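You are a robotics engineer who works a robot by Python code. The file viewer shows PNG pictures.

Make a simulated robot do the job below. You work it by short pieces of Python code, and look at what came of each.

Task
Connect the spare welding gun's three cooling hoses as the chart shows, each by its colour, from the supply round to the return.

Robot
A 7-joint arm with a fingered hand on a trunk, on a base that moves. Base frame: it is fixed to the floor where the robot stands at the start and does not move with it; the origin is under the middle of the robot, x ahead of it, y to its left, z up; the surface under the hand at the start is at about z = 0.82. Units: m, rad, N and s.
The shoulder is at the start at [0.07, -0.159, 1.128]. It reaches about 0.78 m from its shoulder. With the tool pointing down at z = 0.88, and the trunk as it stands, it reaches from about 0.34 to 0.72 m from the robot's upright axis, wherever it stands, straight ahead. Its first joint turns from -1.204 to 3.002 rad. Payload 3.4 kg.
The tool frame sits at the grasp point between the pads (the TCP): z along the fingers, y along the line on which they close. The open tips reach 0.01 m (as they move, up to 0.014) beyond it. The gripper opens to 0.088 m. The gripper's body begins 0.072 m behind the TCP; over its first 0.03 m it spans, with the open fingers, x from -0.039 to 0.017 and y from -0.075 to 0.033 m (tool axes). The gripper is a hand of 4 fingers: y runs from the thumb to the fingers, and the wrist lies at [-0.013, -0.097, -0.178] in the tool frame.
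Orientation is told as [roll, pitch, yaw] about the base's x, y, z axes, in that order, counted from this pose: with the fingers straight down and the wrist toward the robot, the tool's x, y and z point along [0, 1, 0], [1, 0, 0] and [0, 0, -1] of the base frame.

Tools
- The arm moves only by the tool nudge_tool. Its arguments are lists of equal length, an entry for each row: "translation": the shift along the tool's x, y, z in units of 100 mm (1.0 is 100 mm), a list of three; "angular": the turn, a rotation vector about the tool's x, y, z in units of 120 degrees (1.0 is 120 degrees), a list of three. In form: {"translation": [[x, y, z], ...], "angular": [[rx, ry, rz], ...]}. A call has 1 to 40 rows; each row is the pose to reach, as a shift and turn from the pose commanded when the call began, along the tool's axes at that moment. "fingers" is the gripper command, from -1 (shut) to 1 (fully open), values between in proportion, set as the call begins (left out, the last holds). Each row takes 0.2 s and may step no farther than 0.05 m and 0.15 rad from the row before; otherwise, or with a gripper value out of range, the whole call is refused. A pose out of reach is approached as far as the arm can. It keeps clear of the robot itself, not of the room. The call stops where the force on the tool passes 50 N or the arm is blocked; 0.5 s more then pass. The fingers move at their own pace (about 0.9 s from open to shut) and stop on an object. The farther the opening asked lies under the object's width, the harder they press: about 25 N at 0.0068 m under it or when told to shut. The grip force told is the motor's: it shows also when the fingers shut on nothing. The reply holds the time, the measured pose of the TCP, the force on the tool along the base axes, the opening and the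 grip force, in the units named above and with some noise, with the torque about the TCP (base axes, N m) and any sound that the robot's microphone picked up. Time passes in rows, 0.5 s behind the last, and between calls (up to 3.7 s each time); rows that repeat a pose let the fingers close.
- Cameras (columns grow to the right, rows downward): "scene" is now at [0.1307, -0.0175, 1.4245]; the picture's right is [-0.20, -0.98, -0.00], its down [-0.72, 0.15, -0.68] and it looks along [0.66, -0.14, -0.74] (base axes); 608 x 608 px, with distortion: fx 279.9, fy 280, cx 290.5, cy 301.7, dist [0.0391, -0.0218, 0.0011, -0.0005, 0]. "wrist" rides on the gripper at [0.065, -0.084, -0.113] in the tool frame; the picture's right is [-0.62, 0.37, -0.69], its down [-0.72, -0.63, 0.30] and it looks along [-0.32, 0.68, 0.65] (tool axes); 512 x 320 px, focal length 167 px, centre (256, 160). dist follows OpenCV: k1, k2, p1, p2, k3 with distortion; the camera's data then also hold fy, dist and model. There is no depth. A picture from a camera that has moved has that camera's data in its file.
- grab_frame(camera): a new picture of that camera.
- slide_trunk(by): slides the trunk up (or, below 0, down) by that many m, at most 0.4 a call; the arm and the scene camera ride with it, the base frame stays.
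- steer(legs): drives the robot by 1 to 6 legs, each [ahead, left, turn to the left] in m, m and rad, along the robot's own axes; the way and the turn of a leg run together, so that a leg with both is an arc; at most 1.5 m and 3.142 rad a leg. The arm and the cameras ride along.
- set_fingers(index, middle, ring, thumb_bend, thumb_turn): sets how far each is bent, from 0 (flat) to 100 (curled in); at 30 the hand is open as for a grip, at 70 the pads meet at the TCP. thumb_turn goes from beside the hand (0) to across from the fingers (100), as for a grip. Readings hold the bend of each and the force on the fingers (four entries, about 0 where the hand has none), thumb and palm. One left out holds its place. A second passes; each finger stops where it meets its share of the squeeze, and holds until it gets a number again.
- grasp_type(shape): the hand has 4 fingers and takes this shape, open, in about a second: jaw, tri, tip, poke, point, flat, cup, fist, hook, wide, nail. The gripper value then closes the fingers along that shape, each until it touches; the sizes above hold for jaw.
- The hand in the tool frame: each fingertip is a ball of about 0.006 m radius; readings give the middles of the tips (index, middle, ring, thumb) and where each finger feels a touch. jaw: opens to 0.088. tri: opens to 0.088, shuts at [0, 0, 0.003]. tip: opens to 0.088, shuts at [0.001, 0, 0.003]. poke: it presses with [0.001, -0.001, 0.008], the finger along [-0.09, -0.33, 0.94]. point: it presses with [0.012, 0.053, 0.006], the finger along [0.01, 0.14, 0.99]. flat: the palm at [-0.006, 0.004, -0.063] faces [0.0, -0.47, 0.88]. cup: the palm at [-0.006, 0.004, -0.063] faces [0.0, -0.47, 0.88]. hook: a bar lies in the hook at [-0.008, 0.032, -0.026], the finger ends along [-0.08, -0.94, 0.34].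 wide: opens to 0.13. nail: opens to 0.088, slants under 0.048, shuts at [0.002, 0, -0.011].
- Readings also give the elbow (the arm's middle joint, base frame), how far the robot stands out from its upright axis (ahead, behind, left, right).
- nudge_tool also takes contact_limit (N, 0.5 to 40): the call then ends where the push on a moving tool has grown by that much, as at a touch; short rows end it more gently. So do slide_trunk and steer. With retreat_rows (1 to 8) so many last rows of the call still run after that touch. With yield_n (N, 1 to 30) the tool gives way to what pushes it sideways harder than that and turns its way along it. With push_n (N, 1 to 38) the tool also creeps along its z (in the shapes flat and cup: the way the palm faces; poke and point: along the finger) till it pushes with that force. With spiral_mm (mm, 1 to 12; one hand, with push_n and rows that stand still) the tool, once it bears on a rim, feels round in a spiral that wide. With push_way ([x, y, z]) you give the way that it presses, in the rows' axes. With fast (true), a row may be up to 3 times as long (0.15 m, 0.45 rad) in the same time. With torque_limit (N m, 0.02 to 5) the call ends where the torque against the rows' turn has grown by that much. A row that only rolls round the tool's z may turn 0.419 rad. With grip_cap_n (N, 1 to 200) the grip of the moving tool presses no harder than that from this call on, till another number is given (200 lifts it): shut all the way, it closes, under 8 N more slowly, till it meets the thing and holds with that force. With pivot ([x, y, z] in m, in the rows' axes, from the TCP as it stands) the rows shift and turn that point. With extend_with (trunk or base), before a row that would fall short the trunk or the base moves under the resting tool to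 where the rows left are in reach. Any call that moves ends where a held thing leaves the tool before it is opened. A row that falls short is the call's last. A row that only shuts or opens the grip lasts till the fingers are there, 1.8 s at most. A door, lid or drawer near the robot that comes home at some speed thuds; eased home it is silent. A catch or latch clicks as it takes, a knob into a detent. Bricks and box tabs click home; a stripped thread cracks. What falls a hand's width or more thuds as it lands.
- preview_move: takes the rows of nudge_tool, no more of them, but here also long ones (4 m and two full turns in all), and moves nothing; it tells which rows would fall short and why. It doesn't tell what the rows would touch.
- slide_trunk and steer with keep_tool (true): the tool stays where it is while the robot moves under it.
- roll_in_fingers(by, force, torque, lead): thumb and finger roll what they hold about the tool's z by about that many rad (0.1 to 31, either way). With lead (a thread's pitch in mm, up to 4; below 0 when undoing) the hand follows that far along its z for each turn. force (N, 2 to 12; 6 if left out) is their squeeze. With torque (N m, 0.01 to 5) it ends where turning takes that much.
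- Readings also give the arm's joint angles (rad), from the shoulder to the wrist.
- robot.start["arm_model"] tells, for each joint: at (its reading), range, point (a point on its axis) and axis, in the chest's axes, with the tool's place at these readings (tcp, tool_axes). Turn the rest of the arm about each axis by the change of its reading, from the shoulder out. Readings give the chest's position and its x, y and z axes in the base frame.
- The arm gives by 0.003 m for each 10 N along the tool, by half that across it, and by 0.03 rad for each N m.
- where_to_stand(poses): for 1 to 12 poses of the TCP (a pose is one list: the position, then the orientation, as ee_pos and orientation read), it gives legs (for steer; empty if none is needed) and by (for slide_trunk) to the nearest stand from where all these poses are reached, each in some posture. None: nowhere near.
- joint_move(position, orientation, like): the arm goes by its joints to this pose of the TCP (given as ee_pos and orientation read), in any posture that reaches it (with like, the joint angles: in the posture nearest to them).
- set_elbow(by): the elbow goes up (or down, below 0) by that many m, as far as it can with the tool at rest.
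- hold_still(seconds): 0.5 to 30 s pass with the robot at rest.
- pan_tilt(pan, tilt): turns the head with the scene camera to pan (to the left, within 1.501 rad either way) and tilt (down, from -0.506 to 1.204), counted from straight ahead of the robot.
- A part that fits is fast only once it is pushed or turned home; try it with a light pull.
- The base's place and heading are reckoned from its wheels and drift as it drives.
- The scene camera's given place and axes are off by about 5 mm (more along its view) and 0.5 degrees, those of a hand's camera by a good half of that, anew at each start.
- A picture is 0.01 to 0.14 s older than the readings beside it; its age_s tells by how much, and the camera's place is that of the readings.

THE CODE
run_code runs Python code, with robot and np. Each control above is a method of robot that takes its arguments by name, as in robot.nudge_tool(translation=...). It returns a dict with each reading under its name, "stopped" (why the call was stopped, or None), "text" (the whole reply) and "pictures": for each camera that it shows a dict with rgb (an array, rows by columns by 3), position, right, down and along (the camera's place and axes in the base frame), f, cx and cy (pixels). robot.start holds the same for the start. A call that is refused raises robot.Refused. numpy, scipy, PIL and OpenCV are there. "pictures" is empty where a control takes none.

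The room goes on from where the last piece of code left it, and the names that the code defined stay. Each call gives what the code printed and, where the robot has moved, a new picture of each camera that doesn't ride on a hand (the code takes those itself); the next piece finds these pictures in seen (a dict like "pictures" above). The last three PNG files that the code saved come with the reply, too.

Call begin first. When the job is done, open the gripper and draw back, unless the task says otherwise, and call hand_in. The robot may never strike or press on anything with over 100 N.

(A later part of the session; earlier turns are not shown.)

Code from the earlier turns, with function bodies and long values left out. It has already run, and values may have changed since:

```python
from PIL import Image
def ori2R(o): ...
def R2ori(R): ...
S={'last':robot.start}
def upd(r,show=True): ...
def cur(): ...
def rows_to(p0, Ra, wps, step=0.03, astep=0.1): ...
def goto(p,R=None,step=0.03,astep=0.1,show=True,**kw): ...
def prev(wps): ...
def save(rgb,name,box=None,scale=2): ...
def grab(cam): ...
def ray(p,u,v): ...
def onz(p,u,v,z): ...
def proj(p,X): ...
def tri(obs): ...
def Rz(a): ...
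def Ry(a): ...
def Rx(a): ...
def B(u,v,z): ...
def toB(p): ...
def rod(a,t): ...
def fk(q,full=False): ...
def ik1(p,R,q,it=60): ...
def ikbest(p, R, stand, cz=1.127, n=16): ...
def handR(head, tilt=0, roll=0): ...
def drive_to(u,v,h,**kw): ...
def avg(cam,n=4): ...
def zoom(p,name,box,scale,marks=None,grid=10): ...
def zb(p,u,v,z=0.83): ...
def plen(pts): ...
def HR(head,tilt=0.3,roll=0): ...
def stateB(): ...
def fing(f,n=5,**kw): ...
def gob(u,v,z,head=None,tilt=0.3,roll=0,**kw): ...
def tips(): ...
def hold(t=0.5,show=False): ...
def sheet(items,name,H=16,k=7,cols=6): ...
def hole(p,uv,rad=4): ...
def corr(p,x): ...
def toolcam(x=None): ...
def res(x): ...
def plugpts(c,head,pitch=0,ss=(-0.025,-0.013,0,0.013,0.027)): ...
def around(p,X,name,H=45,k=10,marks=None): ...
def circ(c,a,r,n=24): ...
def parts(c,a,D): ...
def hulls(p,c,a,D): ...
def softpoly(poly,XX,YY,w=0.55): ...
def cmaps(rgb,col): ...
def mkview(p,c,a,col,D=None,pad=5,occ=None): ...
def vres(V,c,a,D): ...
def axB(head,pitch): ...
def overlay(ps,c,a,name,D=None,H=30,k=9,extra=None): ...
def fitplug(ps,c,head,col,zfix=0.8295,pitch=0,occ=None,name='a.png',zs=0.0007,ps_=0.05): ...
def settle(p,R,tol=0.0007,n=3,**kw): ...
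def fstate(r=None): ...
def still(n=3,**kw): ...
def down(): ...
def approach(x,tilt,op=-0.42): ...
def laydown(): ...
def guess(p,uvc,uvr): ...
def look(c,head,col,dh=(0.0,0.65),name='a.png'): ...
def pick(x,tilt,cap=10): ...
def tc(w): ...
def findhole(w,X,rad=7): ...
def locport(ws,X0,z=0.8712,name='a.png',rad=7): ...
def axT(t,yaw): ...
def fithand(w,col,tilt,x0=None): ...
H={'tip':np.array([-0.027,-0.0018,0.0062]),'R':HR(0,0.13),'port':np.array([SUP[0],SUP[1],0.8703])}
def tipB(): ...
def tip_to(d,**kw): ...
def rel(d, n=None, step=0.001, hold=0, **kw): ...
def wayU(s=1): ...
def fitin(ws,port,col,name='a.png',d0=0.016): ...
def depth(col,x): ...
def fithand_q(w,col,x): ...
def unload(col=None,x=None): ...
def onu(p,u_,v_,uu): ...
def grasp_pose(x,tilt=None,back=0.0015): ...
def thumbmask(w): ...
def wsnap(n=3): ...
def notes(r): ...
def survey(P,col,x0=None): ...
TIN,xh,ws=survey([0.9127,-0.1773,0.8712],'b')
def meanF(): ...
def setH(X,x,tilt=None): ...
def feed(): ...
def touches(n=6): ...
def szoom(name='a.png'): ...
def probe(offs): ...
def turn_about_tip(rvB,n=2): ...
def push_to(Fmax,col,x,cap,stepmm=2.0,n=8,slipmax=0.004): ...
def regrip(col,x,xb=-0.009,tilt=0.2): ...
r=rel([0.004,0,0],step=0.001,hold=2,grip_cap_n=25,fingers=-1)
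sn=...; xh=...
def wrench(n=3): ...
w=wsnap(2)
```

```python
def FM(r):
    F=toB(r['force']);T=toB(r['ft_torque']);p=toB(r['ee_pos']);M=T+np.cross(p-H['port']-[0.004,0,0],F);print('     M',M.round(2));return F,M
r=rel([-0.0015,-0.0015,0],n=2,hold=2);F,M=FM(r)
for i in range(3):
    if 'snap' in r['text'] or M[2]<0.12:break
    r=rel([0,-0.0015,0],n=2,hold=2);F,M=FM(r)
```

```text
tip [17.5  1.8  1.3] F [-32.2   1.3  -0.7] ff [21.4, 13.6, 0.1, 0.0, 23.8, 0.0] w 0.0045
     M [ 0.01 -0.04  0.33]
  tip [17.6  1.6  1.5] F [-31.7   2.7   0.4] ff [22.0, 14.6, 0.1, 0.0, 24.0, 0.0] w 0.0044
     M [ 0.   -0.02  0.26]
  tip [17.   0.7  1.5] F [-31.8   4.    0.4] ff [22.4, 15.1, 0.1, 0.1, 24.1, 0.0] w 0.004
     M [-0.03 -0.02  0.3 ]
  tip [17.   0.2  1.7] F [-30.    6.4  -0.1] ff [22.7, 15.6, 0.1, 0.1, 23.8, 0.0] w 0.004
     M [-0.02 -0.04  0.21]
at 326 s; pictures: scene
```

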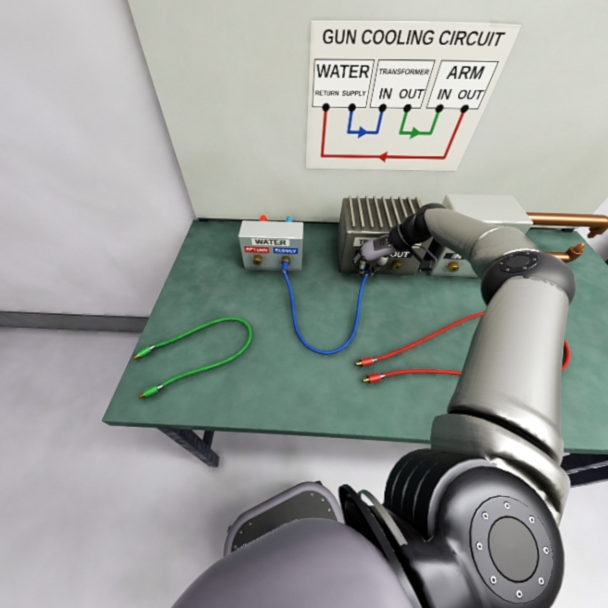

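```python
for i in range(3):
    if 'snap' in r['text'] or M[2]<0.1:break
    r=rel([0.0003,-0.0015,0],n=2,hold=2);F,M=FM(r)
def unload():
    for i in range(6):
        F=toB(S['last']['force'])
        if np.linalg.norm(F)<3 and i>0:break
        r=rel([F[0]/2200,F[1]/2000,F[2]/4000],step=0.002,hold=2)
unload()
r=fing(-0.42,n=4)
r=rel([-0.015,0,0.045],step=0.008)
def sideview(P,name='a.png',col='b'):
    gob(P[0]-0.04,P[1]+0.03,0.925,0.45,0.3,show=False)
    gob(P[0]-0.03,P[1]+0.035,0.925,0.75,0.3,show=False,contact_limit=5);hold();w3=wsnap()
    x=fitin([w3],P,col,name=None);around(w3,B(*P),name,H=45,k=9);return w3
# clearance check for the side view: hand points and wrist
for h,t in ((0.45,0.3),(0.75,0.3)):
    Rb=handR(h,t);print((np.array([[-0.039,-0.075,-0.102],[-0.039,-0.075,-0.072],[-0.039,0.033,-0.072],[-0.013,-0.097,-0.178],[0.065,-0.084,-0.113],[0,-0.04,-0.03]])@Rb.T+[TIN[0]-0.03,TIN[1]+0.035,0.925]).round(3))
```

```text
tip [18.3 -1.1  0.7] F [-27.5   7.9   0.6] ff [22.1, 16.7, 0.0, 0.0, 23.3, 0.0] w 0.0041
     M [ 0.01 -0.08  0.15]
   > heard: snap
  tip [19.3 -1.5  0.8] F [-29.1   8.2  -1.1] ff [21.8, 21.0, 0.0, 0.1, 22.8, 0.1] w 0.0047
     M [-0.01 -0.04  0.17]
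  tip [17.2 -0.4  1.4] F [-3.4  1.2 -0.5] ff [15.9, 14.7, 0.0, 0.0, 27.0, 0.0] w 0.0047
  tip [16.8 -0.4  1.3] F [0.7 1.6 0.7] ff [15.2, 14.4, 0.0, 0.0, 26.9, 0.1] w 0.0047
t 332.2 stop None pos [0.7843, -0.4645, 0.8721] ori [-0.208, -0.002, 1.235] F [-0.1, 0.2, 0.6] T [0.03, 0.02, -0.01] w 0.0275 gf 0.1
  tip [ 0.5 -2.3 45.8] F [-0.9 -1.  -0.1] ff [0.1, 0.0, 0.0, 0.1, 0.0, 0.1] w 0.0275
[[ 0.922 -0.208  1.034]
 [ 0.93  -0.204  1.005]
 [ 0.883 -0.107  1.005]
 [ 0.889 -0.248  1.099]
 [ 0.833 -0.261  1.014]
 [ 0.892 -0.183  0.954]]
[[ 0.939 -0.194  1.034]
 [ 0.946 -0.188  1.005]
 [ 0.872 -0.108  1.005]
 [ 0.92  -0.242  1.099]
 [ 0.87  -0.27   1.014]
 [ 0.904 -0.179  0.954]]
at 335 s; pictures: scene
```

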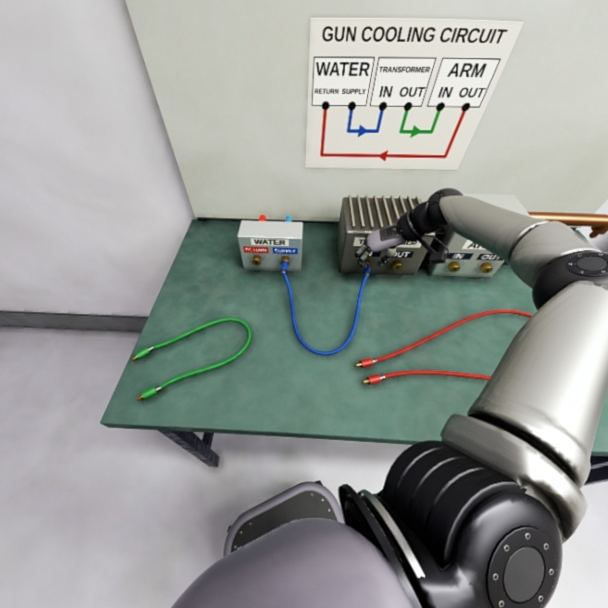

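```python
def sideview(P,name='a.png',col='b'):
    gob(P[0]-0.055,P[1]+0.02,0.925,0.3,0.3,show=False)
    gob(P[0]-0.052,P[1]+0.035,0.925,0.75,0.3,show=False);hold();w3=wsnap()
    x=fitin([w3],P,col,name=None);around(w3,B(*P),name,H=45,k=9);return w3
w=sideview(TIN)
gob(0.80,-0.12,0.98,0.5,0.25,show=False)
gob(0.66,-0.05,1.0,0.9,0.2,show=False)
print(S['last']['joint angles'])
s1=avg('scene',2)
g1c,g1h=guess(s1,(141.5,352.5),(150,347.5));g2c,g2h=guess(s1,(147.5,393),(158,388));print(g1c,g1h,g2c,g2h)
zoom(s1,'b.png',(100,290,280,430),6)
for st in [(0.225,0.1,0.8),(0.225,0.15,0.6),(0.225,0.05,0.9),(0.225,0.2,0.8)]:
    print(st,[ikbest([c[0],c[1],0.83],handR(h,0.14),st)[:2] for c,h in ((g1c,g1h),(g2c,g2h),(g1c,g1h+0.6))])
```

```text
seated plug [ 0.8998 -0.1753  0.8714 -0.0607 -0.0064] barrel centre to mouth mm 13.0
[2.632, 1.323, 0.576, 1.972, -0.707, -1.333, -1.649]
[0.6465 0.3555 0.829 ] 2.3247170451589376 [0.5544 0.3065 0.829 ] 2.138716934207687
(0.225, 0.1, 0.8) [(np.float64(0.39), array([1.62, 0.46, 1.01, 1.1 , 2.33, 1.62, 0.46])), (np.float64(0.67), array([ 1.65,  0.74,  1.09,  1.71, -0.91, -1.34, -2.22])), (np.float64(0.2), array([ 1.91, -0.2 , -0.04,  1.11, -0.04, -1.44,  2.7 ]))]
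(0.225, 0.15, 0.6) [(np.float64(0.32), array([ 1.58,  0.34,  1.11,  1.12, -0.91, -1.66, -2.68])), (np.float64(0.66), array([ 1.78,  0.54,  0.92,  1.73, -0.79, -1.27, -2.34])), (np.float64(0.23), array([1.6 , 0.23, 1.09, 1.16, 1.99, 1.78, 0.05]))]
(0.225, 0.05, 0.9) [(np.float64(0.25), array([ 1.64,  0.38,  0.87,  0.91, -0.65, -1.63, -2.75])), (np.float64(0.7), array([ 1.71,  0.69,  0.99,  1.6 , -0.79, -1.3 , -2.27])), (np.float64(0.33), array([ 1.71,  0.19,  0.64,  0.9 ,  2.43,  1.67, -0.11]))]
(0.225, 0.2, 0.8) [(np.float64(0.4), array([ 1.62,  0.86,  1.12,  1.54, -1.03, -1.61, -2.58])), (np.float64(0.49), array([ 1.37,  1.15,  1.39,  2.03, -1.17, -1.49, -2.16])), (np.float64(0.11), array([1.41, 0.8 , 1.42, 1.59, 1.73, 1.9 , 0.23]))]
at 341 s; pictures: scene, a.png, b.png
```

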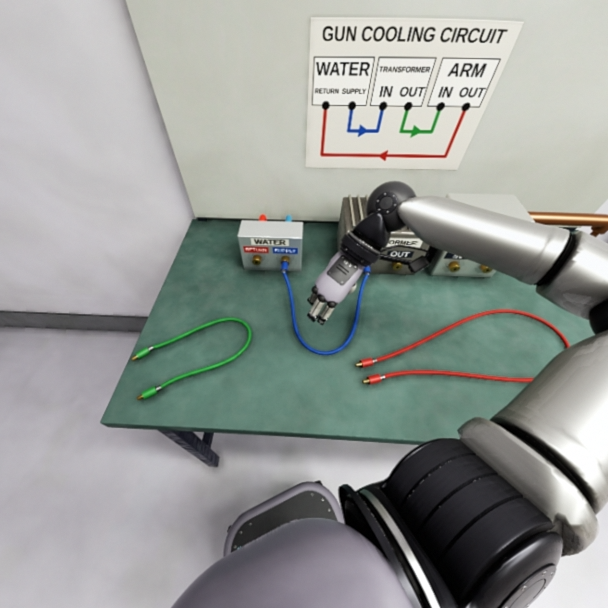

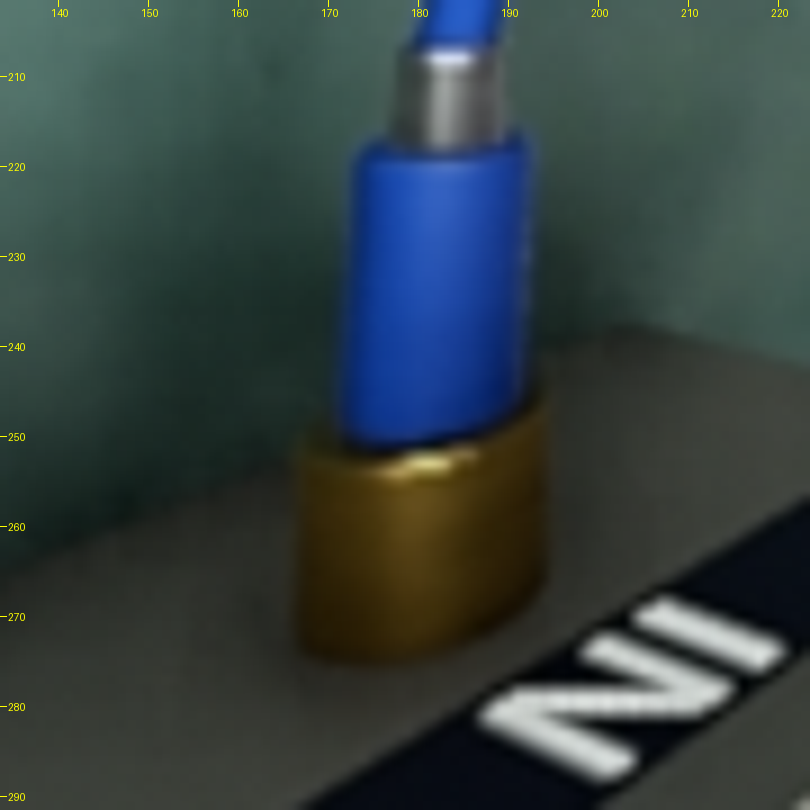

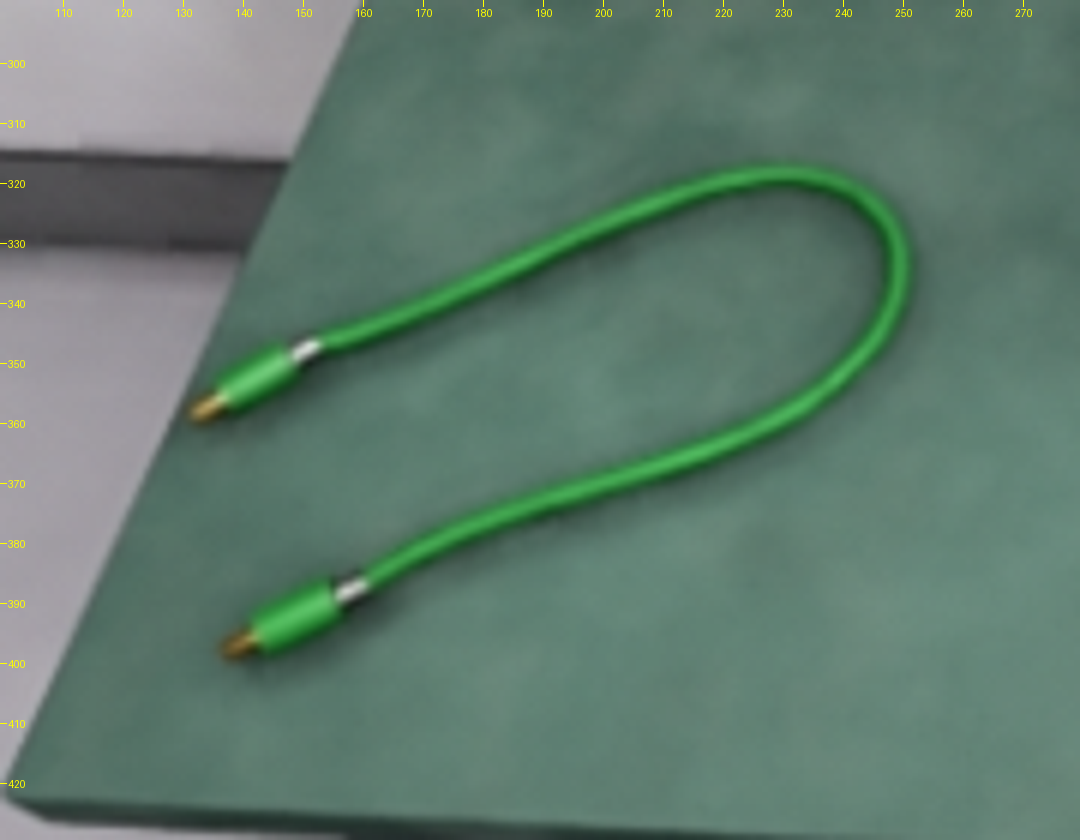

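```python
r1c,r1h=guess(s1,(366.5,362),(374.5,360));r2c,r2h=guess(s1,(374,379),(382,377));print(r1c,r1h,r2c,r2h)
for st in [(0.229,-0.026,0.455),(0.15,-0.1,0.3),(0.15,-0.2,0.3),(0.2,-0.25,0.3)]:
    print(st,[ikbest([c[0],c[1],0.83],handR(h,0.14),st,n=10)[:2] for c,h in ((r2c,r2h),(r2c,r2h+0.6),([0.56,0.08],1.57),([0.8,-0.58],0.2))])
```

```text
[ 0.649  -0.1606  0.829 ] 1.8834159699269104 [ 0.6096 -0.1721  0.829 ] 1.8740057551735494
(0.229, -0.026, 0.455) [(np.float64(0.38), array([ 1.88,  1.46,  0.84,  1.96, -1.23, -1.63, -2.6 ])), (np.float64(0.08), array([ 1.06,  1.39,  1.72,  2.07, -1.55, -1.9 , -2.92])), (np.float64(0.61), array([ 1.72,  0.73,  0.99,  1.9 , -0.87, -1.06, -1.96])), (-1, None)]
(0.15, -0.1, 0.3) [(np.float64(0.33), array([ 1.56,  0.84,  1.21,  1.46, -1.08, -1.68, -2.64])), (-1, None), (np.float64(0.59), array([ 1.48,  0.24,  1.3 ,  1.17, -0.88, -1.42, -2.1 ])), (-1, None)]
(0.15, -0.2, 0.3) [(np.float64(0.42), array([ 1.62,  0.52,  1.07,  1.29, -0.88, -1.58, -2.58])), (np.float64(0.2), array([ 2.  , -0.14,  0.13,  1.31, -0.19, -1.34,  2.8 ])), (np.float64(0.12), array([ 1.31, -0.28,  1.66,  0.39, -1.21, -1.68, -2.23])), (-1, None)]
(0.2, -0.25, 0.3) [(np.float64(0.53), array([ 1.62,  0.46,  1.1 ,  1.44, -0.87, -1.48, -2.41])), (np.float64(0.41), array([1.72, 0.25, 0.95, 1.4 , 2.2 , 1.6 , 0.28])), (-1, None), (-1, None)]
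at 341 s; pictures: none, as the robot has not moved
```

```python
gob(0.66,0.0,1.0,1.3,0.2,show=False)
r=drive_to(0.22,-0.16,0.3)
r=upd(robot.pan_tilt(pan=-0.35,tilt=0.95))
prev([(B(0.60,-0.175,0.93),HR(2.15,0.2)),(B(0.59,-0.18,0.878),HR(2.15,0.2)),(B(0.61,-0.17,0.83),HR(1.87,0.14)),(B(0.56,0.08,0.84),HR(1.57,0.14))])
gob(0.60,-0.17,0.93,1.87,0.2,show=False);hold();w=wsnap(2)
x=fitplug([w],r2c,r2h,'r',name='b.png')
xr2,ws=look(x,x[3],'r',dh=(0.3,0.0))
```

```text
t 344.0 stop None pos [0.5468, -0.4062, 1.0002] ori [-0.2, -0.001, 2.383] F [0.8, 0.2, 0.5] T [0.04, 0.01, -0.02] w 0.0275 gf 0.0
stand [ 0.217 -0.164] 0.302
t 345.0 stop None pos [0.5469, -0.4055, 0.9989] ori [-0.198, 0.001, 2.383] F [-0.4, 0.3, -0.1] T [0.0, 0.0, 0.02] w 0.0275 gf 0.0
every row is in reach
fingertips at the last pose, as now bent (base frame): [[0.535, -0.11, 0.835], [0.539, -0.097, 0.838], [0.565, -0.099, 0.89], [0.573, -0.116, 0.838]]
plug [ 0.6068 -0.1705  0.8295  1.8836 -0.0068] cost 10.1
plug [ 0.6072 -0.1716  0.8299  1.8991 -0.0202] cost 33.2
at 352 s; pictures: scene, b.png, a.png
```

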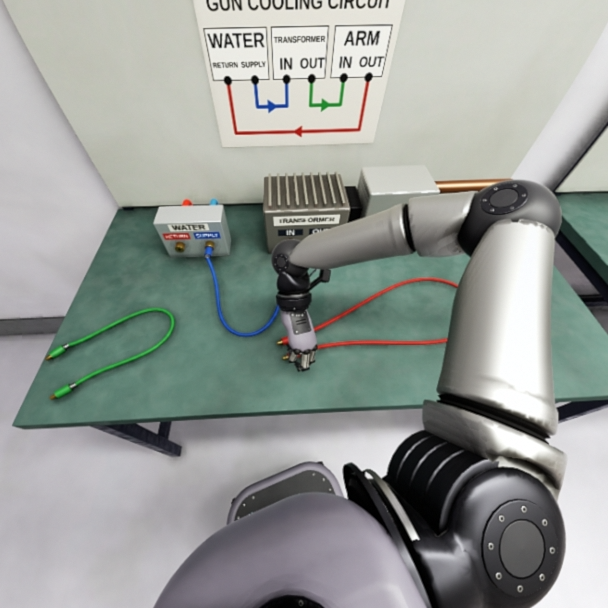

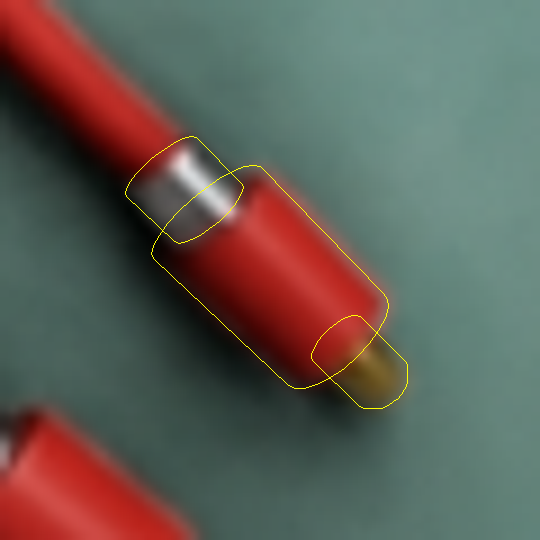

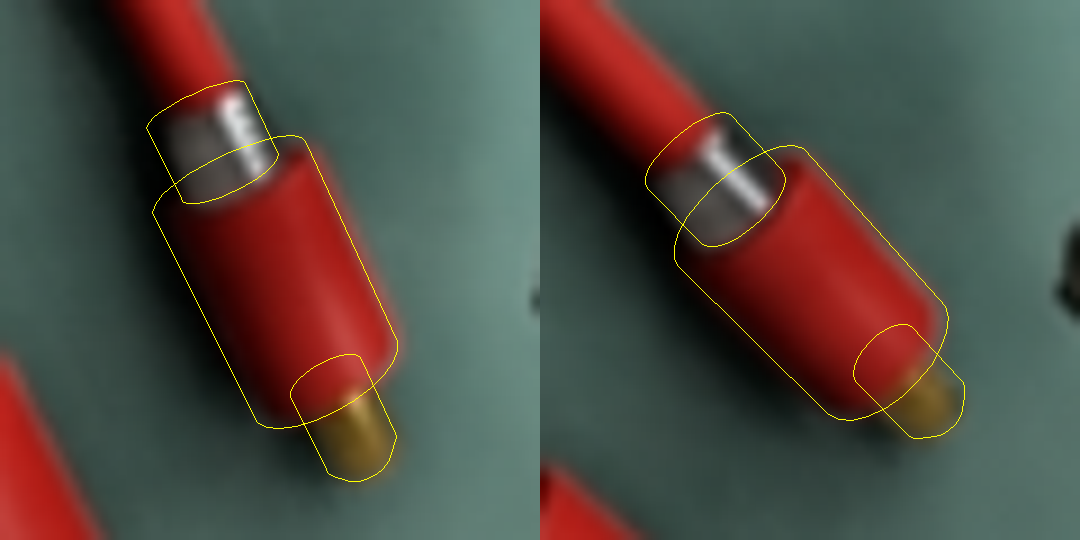

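```python
TILT=0.12
G=pick(xr2,TILT)
r=gob(0.58,-0.08,0.865,1.7,TILT,step=0.012,astep=0.05);fstate()
if not r['stopped']:
    r=gob(0.57,0.08,0.86,1.57,TILT,step=0.012,astep=0.05);fstate()
```

```text
settled err [ 0.0012 -0.0021 -0.0023] 0.005
[-0.0006  0.0012  0.0068]
t 358.0 stop stopped in row 10: the force on the tool changed by as much as was asked; the commanded pose now lies on the row's line, as far along as the tool got pos [0.5156, -0.3644, 0.8319] ori [-0.121, -0.003, 3.135] F [0.1, 0.5, 0.4] T [-0.02, 0.0, 0.01] w 0.028 gf 0.1
   > stopped in row 10: the force on the tool changed by as much as was asked; the commanded pose now lies on the row's line, as far along as the tool got
[-0.001   0.0004  0.0009] [0.8275 0.8299 0.8818 0.8293]
t 359.1 stop None pos [0.5158, -0.3661, 0.8308] ori [-0.121, -0.005, 3.137] F [0.1, -1.5, 4.9] T [-0.05, 0.09, 0.02] w 0.027 gf 0.0
t 361.2 stop None pos [0.5162, -0.364, 0.8319] ori [-0.121, -0.003, 3.135] F [0.7, -0.6, 2.1] T [-0.07, 0.05, 0.01] w 0.0116 gf 9.9
   tips [[0.0079, 0.0097, 0.0039], [-0.0082, 0.0109, 0.0032], [-0.0205, -0.0061, -0.0535], [-0.0011, -0.0139, 0.0017]] ff [8.4, 3.5, 0.0, 0.0, 9.2, 0.0]
in hand {'c': array([-0.0003,  0.0003,  0.004 ]), 'a': array([-0.9927, -0.0031,  0.1207]), 'tilt': 0.12}
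t 364.1 stop None pos [0.5163, -0.3635, 0.8765] ori [-0.121, 0.008, 3.127] F [-0.4, 0.0, 0.1] T [-0.01, -0.04, 0.0] w 0.0117 gf 10.1
   tips [[0.0069, 0.0098, 0.0038], [-0.0082, 0.0109, 0.0032], [-0.0223, -0.0041, -0.0555], [-0.0011, -0.0139, 0.0017]] ff [5.7, 3.5, 0.1, 0.0, 9.3, 0.0]
t 366.4 stop None pos [0.5195, -0.2682, 0.865] ori [-0.119, -0.002, 2.936] F [-1.0, 0.1, -0.1] T [0.03, -0.03, 0.02] w 0.0127 gf 9.9
   B [ 0.579  -0.0808  0.865 ]
   tips [[0.0081, 0.0092, 0.0033], [-0.0082, 0.0109, 0.0032], [-0.0223, -0.0041, -0.0555], [-0.0011, -0.0139, 0.0017]] ff [6.1, 3.1, 0.1, 0.1, 9.4, 0.0]
t 370.5 stop None pos [0.565, -0.1145, 0.8587] ori [-0.116, 0.002, 2.802] F [0.0, 0.6, 0.1] T [0.03, -0.04, 0.03] w 0.0119 gf 10.0
   B [0.571  0.0793 0.8587]
   tips [[0.0081, 0.0092, 0.0033], [-0.0082, 0.0109, 0.0032], [-0.0223, -0.0041, -0.0555], [0.0005, -0.013, 0.0013]] ff [6.0, 2.9, 0.1, 0.1, 8.9, 0.0]
at 371 s; pictures: scene
```

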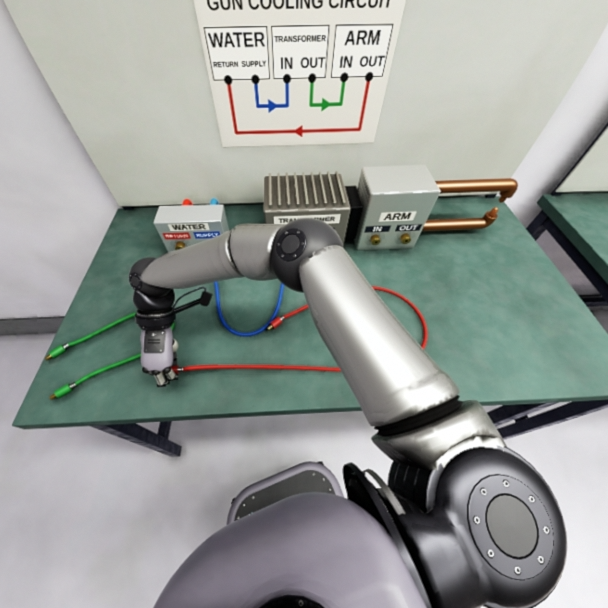

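```python
laydown()
gob(0.60,-0.05,0.97,1.8,0.2,show=False)
gob(0.66,-0.14,0.94,2.0,0.2,show=False);hold();w=wsnap(2);save(w['rgb'],'a.png',scale=2)
print(S['last']['joint angles'])
gob(0.62,-0.42,1.05,0.8,0.2,show=False)
s1=avg('scene',2);zoom(s1,'b.png',(130,230,480,420),3.4,grid=20)
```

```text
t 373.9 stop stopped in row 7: the force on the tool changed by as much as was asked; the commanded pose now lies on the row's line, as far along as the tool got pos [0.5653, -0.1149, 0.8314] ori [-0.116, 0.002, 2.802] F [1.0, -1.4, -0.3] T [-0.02, 0.03, 0.0] w 0.0118 gf 9.9
   > stopped in row 7: the force on the tool changed by as much as was asked; the commanded pose now lies on the row's line, as far along as the tool got
t 375.6 stop None pos [0.5654, -0.1149, 0.8317] ori [-0.116, 0.002, 2.802] F [0.2, -0.4, 1.2] T [0.02, -0.03, 0.02] w 0.0254 gf 0.1
t 377.3 stop None pos [0.5645, -0.114, 0.9001] ori [-0.116, 0.002, 2.801] F [-0.2, -0.3, 0.4] T [0.01, -0.02, -0.01] w 0.0254 gf 0.2
[2.019, 0.545, 0.897, 1.499, -0.637, -1.662, -2.667]
at 385 s; pictures: scene, a.png, b.png
```

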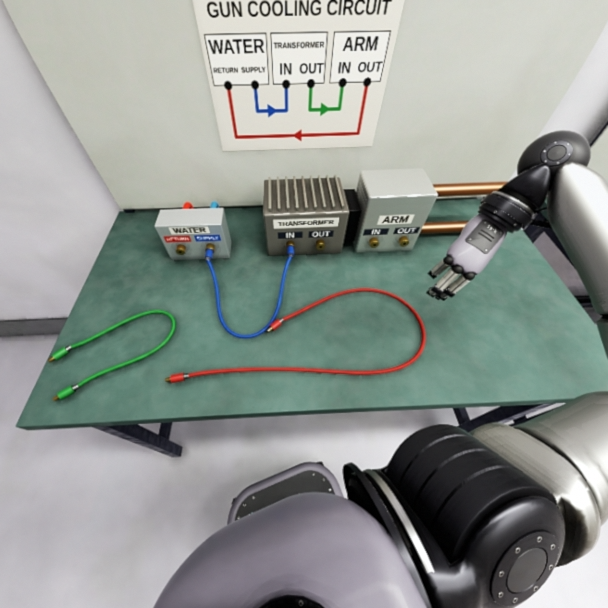

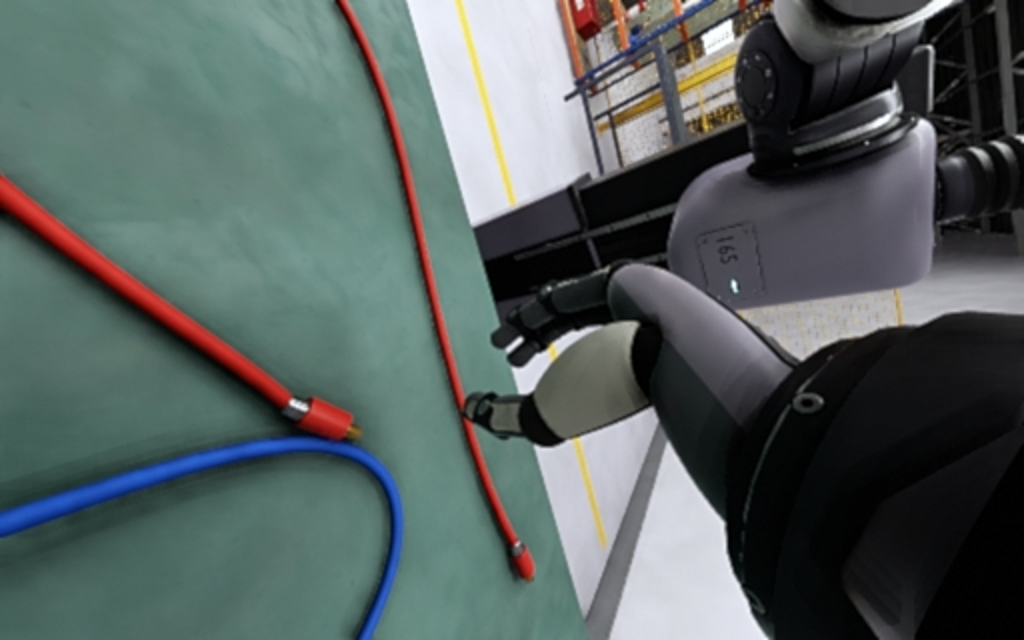

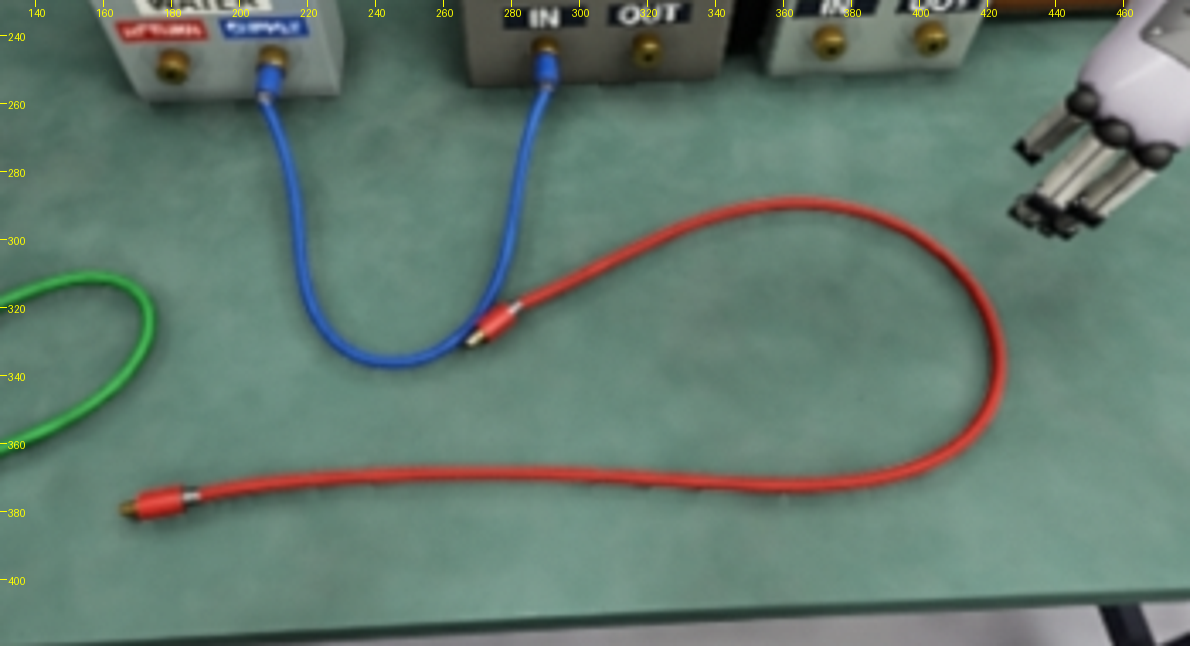

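```python
r1c,r1h=guess(s1,(275.5,324.3),(281.5,320));print(r1c,r1h)
prev([(B(0.66,-0.17,0.95),HR(2.1,0.2)),(B(0.67,-0.14,0.88),HR(2.2,0.2)),(B(0.70,-0.16,0.83),HR(2.2,0.12))])
for st in [(0.217,-0.164,0.302),(0.23,-0.2,0.3),(0.23,-0.25,0.5),(0.23,-0.3,0.6)]:
    print(st,[ikbest([c[0],c[1],0.83],handR(h,0.14),st,n=12)[:2] for c,h in ((r1c,r1h),([0.78,-0.55],0.3))])
```

```text
[ 0.6956 -0.1356  0.829 ] 2.2270512564415883
every row is in reach
fingertips at the last pose, as now bent (base frame): [[0.593, -0.394, 0.828], [0.589, -0.381, 0.83], [0.61, -0.367, 0.881], [0.627, -0.377, 0.829]]
(0.217, -0.164, 0.302) [(np.float64(0.17), array([ 1.47,  0.45,  1.32,  1.16, -1.2 , -1.84, -2.83])), (-1, None)]
(0.23, -0.2, 0.3) [(np.float64(0.15), array([ 1.63,  0.29,  1.02,  1.13, -0.93, -1.69, -2.86])), (np.float64(0.48), array([ 1.64,  1.05,  0.46,  0.56, -0.04, -1.53, -2.51]))]
(0.23, -0.25, 0.5) [(np.float64(0.21), array([ 1.67,  0.43,  0.95,  1.18, -0.85, -1.63, -2.8 ])), (np.float64(0.62), array([ 2.01,  1.52,  0.6 ,  0.97, -0.58, -1.39, -2.26]))]
(0.23, -0.3, 0.6) [(np.float64(0.28), array([ 1.57,  0.46,  1.13,  1.08, -0.94, -1.7 , -2.72])), (np.float64(0.73), array([ 1.29,  1.7 ,  1.36,  1.19, -0.65, -1.28, -2.13]))]
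at 385 s; pictures: scene
```

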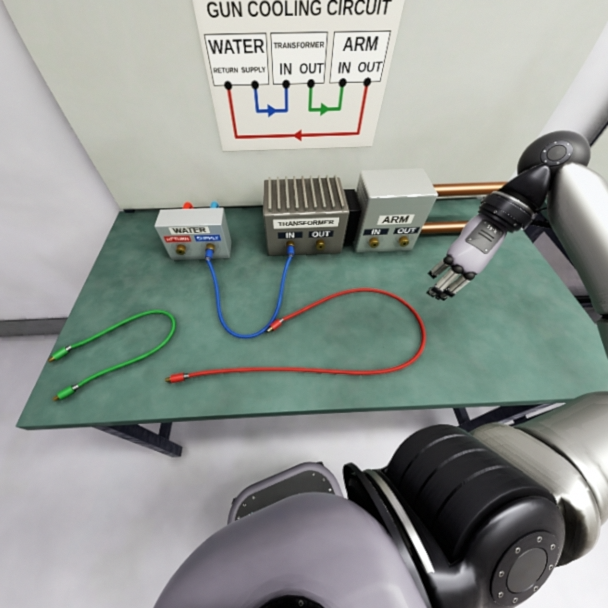

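```python
gob(0.64,-0.2,1.0,1.3,0.2,show=False)
r=drive_to(0.225,-0.32,0.6)
r=upd(robot.pan_tilt(pan=-0.55,tilt=0.95))
gob(0.68,-0.17,0.97,1.9,0.2,show=False)
gob(0.68,-0.15,0.92,2.15,0.2,show=False);hold();w=wsnap(2)
x=fitplug([w],r1c,r1h,'r',name='b.png')
xr1,ws=look(x,x[3],'r',dh=(0.0,-0.3));print(S['last']['joint angles'])
save(ws[0]['rgb'],'b.png',scale=2)
```

```text
t 388.8 stop None pos [0.5277, -0.429, 1.0002] ori [-0.204, 0.003, 2.825] F [0.1, 0.1, -0.1] T [0.0, 0.03, 0.01] w 0.0254 gf 0.0
stand [ 0.222 -0.317] 0.6
t 389.9 stop None pos [0.5275, -0.4283, 1.0003] ori [-0.202, 0.003, 2.826] F [-0.7, 0.2, -0.8] T [0.02, 0.02, -0.01] w 0.0254 gf 0.1
plug [ 0.6913 -0.1335  0.8294  2.2763 -0.0224] cost 16.0
plug [ 0.6914 -0.1325  0.8284  2.2745 -0.0102] cost 44.2
[1.698, 0.564, 1.087, 1.271, -0.75, -1.56, -2.484]
at 397 s; pictures: scene, a.png, b.png
```

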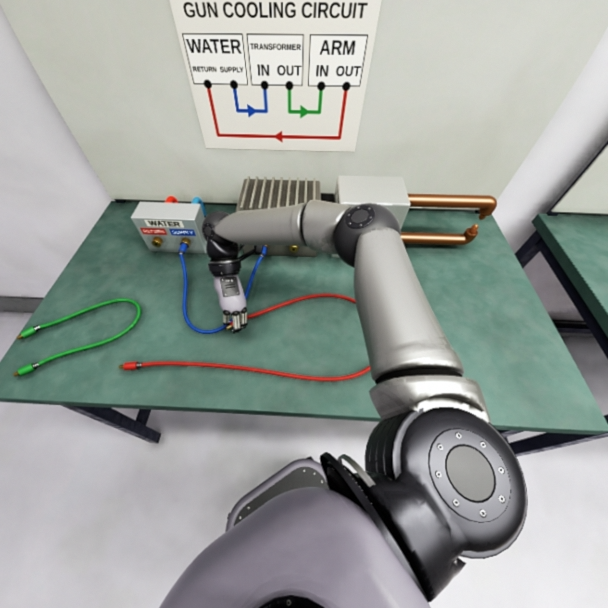

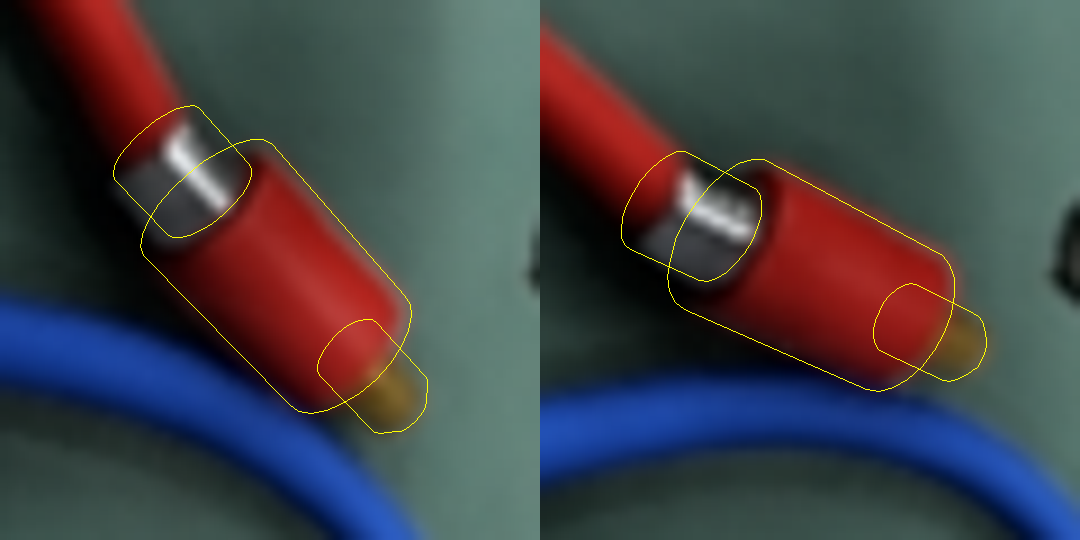

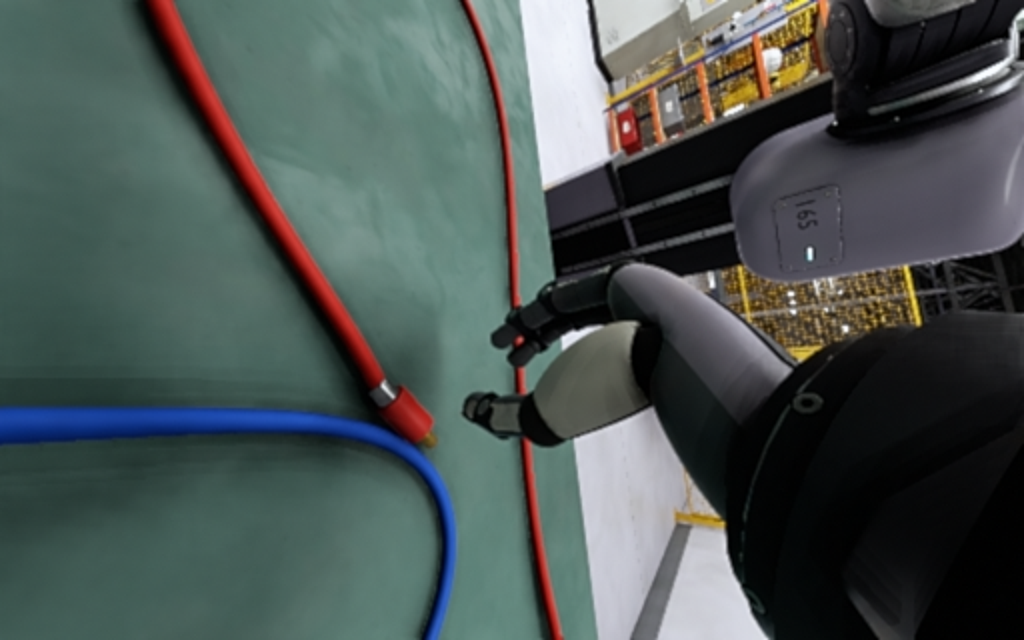

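```python
p,R=grasp_pose(xr1,TILT);a=axB(xr1[3],0);l=axB(xr1[3]+np.pi/2,0)
q=p-a*0.045+l*0.004
goto(q+[0,0,0.04],R,fingers=-0.35,show=False);goto(q+[0,0,0.012],R,show=False)
r=goto(q+[0,0,0.002],R,step=0.002,contact_limit=3)
w0=wsnap(1)
r=goto(p+l*0.003+[0,0,0.002],R,step=0.003,contact_limit=4);fstate()
w=wsnap(2)
M=Image.new('RGB',(1400,700))
for j,q_ in enumerate((w0,w)):M.paste(Image.fromarray(q_['rgb']).crop((180,120,320,260)).resize((700,700),Image.BICUBIC),(700*j,0))
M.save('a.png')
```

```text
t 400.7 stop None pos [0.6221, -0.3983, 0.8315] ori [-0.12, 0.002, -2.777] F [-0.7, -0.6, -0.2] T [0.02, 0.02, 0.04] w 0.0286 gf 0.1
t 404.2 stop None pos [0.6079, -0.3582, 0.8324] ori [-0.121, 0.001, -2.778] F [1.3, 0.3, -0.3] T [0.0, -0.04, 0.0] w 0.0286 gf 0.0
   tips [[0.0069, 0.0209, 0.003], [-0.007, 0.0209, 0.0035], [-0.0209, -0.0059, -0.0469], [-0.0001, -0.0203, 0.0026]] ff [0.0, 0.0, 0.1, 0.0, 0.1, 0.0]
at 404 s; pictures: scene, a.png
```

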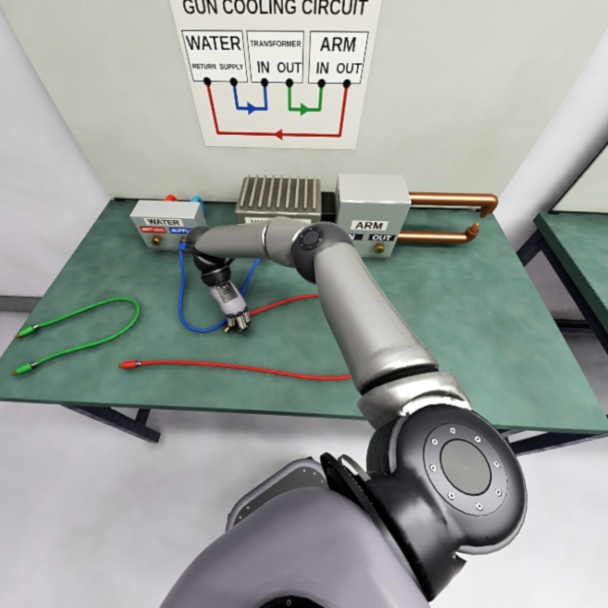

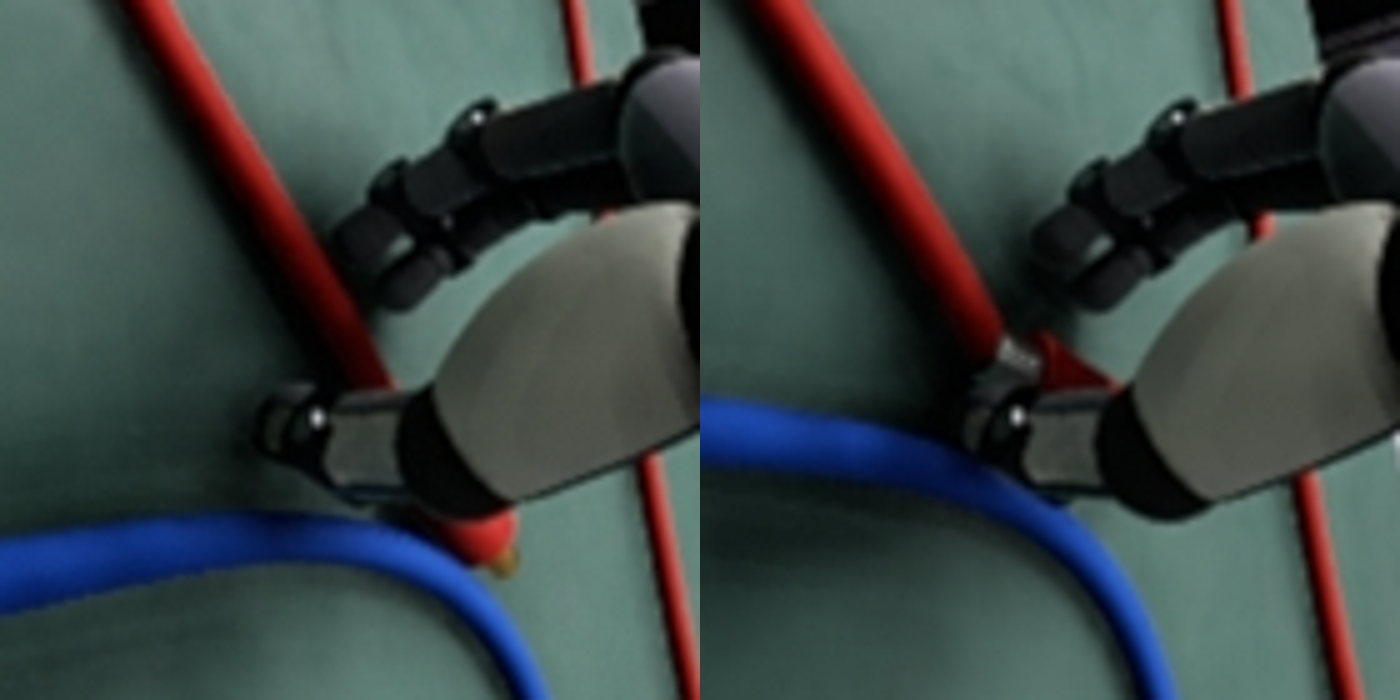

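```python
f_=onz(w,243,193.5,0.8295);p0,R=cur();print(R.T@(f_-p0))
c=f_+a*0.0175;print('barrel in hand',R.T@(c-p0))
d=c-(p0+R[:,2]*0.003);along=d@a
r=goto(p0+a*(along-0.001),R,step=0.002,contact_limit=4)
w0=wsnap(1)
r=still(3,push_n=2.5,push_way=down())
r=still(6,fingers=-1,grip_cap_n=10,push_n=2.5,push_way=down());fstate()
w=wsnap(2)
def pair(ws,name='a.png'):
    M=Image.new('RGB',(700*len(ws),700))
    for j,q_ in enumerate(ws):M.paste(Image.fromarray(q_['rgb']).crop((180,120,320,260)).resize((700,700),Image.BICUBIC),(700*j,0))
    M.save(name)
pair([w0,w])
```

```text
[ 0.0004 -0.0066  0.0029]
barrel in hand [-0.0169 -0.0066  0.005 ]
t 406.4 stop None pos [0.6018, -0.3435, 0.8332] ori [-0.119, 0.004, -2.778] F [-0.3, -0.4, 0.6] T [0.01, -0.02, -0.01] w 0.0286 gf 0.0
t 407.4 stop None pos [0.6015, -0.3439, 0.8311] ori [-0.119, 0.002, -2.778] F [0.0, -0.4, 1.5] T [-0.01, -0.03, 0.0] w 0.0286 gf 0.1
t 409.5 stop None pos [0.6011, -0.3436, 0.8312] ori [-0.119, 0.002, -2.778] F [0.2, -0.4, 2.5] T [0.01, 0.02, -0.05] w 0.0097 gf 10.1
   tips [[0.0082, 0.0091, 0.0038], [-0.0069, 0.0118, 0.0028], [-0.0208, -0.006, -0.0531], [-0.0003, -0.0155, 0.0032]] ff [6.1, 5.4, 0.1, 0.0, 10.1, 0.0]
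at 410 s; pictures: scene, a.png
```

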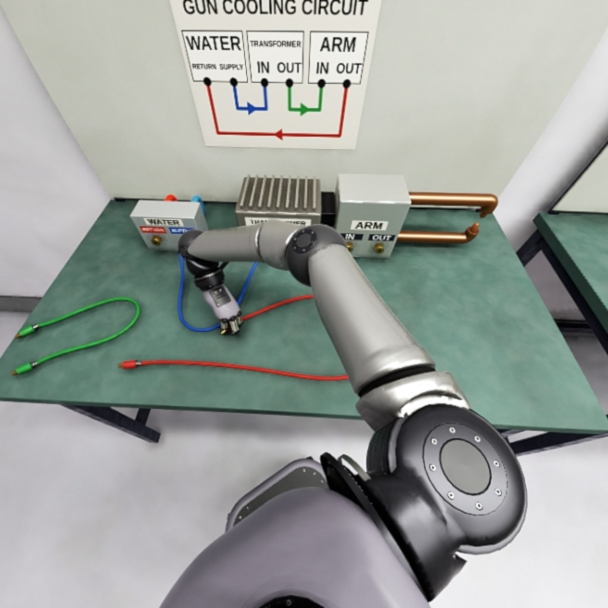

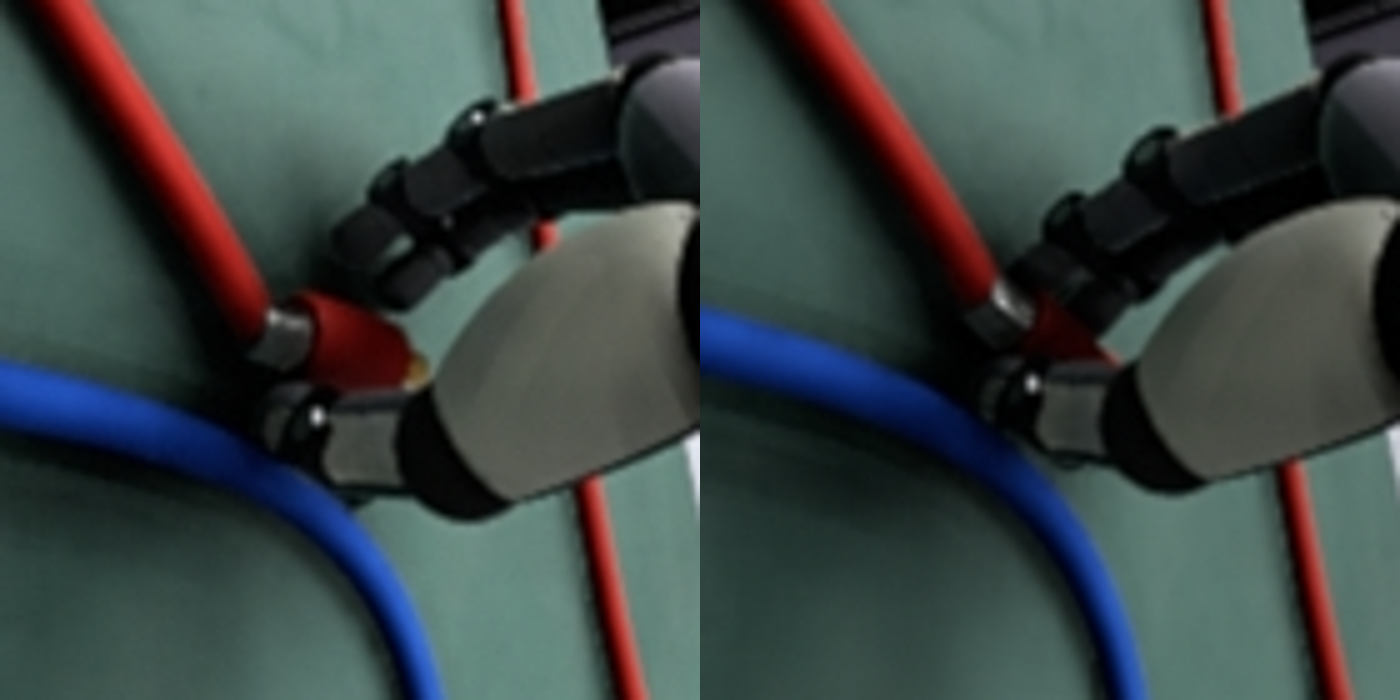

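```python
r=goto(cur()[0]+[0,0,0.015],None,step=0.003,show=False)
r=goto(cur()[0]+B(0,-0.03,0.05),None,step=0.008);fstate()
for q in [(0.75,-0.29,0.92,1.5),(0.79,-0.44,0.92,0.75),(0.78,-0.60,0.88,0.0)]:
    if r['stopped']:break
    r=gob(*q,TILT,step=0.012,astep=0.05);fstate()
w=wsnap(1);save(w['rgb'],'a.png',scale=2)
```

```text
t 413.2 stop None pos [0.5912, -0.3717, 0.8959] ori [-0.119, 0.004, -2.778] F [0.1, -0.8, -0.4] T [0.04, 0.0, 0.0] w 0.009 gf 9.7
   tips [[0.0066, 0.0091, 0.0043], [-0.0069, 0.0118, 0.0028], [-0.0209, -0.0041, -0.0553], [-0.0002, -0.014, 0.0031]] ff [5.4, 5.1, 0.1, 0.0, 10.6, 0.0]
t 416.9 stop None pos [0.6112, -0.5227, 0.9198] ori [-0.12, -0.001, 2.736] F [0.4, 0.8, -0.9] T [0.01, -0.03, 0.03] w 0.009 gf 10.1
   B [ 0.7499 -0.2905  0.9198]
   tips [[0.0066, 0.0091, 0.0043], [-0.0069, 0.0118, 0.0028], [-0.0209, -0.0041, -0.0553], [-0.0002, -0.014, 0.0031]] ff [5.6, 5.0, 0.1, 0.0, 10.5, 0.0]
t 420.7 stop None pos [0.5999, -0.6755, 0.9199] ori [-0.119, 0.0, 1.987] F [0.2, 0.0, -0.2] T [0.01, 0.03, 0.03] w 0.009 gf 10.3
   B [ 0.79   -0.4384  0.9199]
   tips [[0.0066, 0.0091, 0.0043], [-0.0069, 0.0118, 0.0028], [-0.0209, -0.0041, -0.0553], [-0.0002, -0.014, 0.0031]] ff [5.5, 5.0, 0.1, 0.1, 10.7, 0.1]
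t 425.3 stop None pos [0.5386, -0.8245, 0.8809] ori [-0.123, 0.001, 1.231] F [-0.2, 0.7, -0.2] T [0.0, 0.02, -0.01] w 0.0094 gf 10.1
   > heard: thud, thud
   B [ 0.7815 -0.5992  0.8809]
   tips [[0.0072, 0.0102, 0.004], [-0.0073, 0.0107, 0.0033], [-0.0209, -0.0041, -0.0553], [0.0007, -0.014, 0.0023]] ff [5.8, 5.0, 0.0, 0.1, 10.7, 0.1]
at 426 s; pictures: scene, a.png
```

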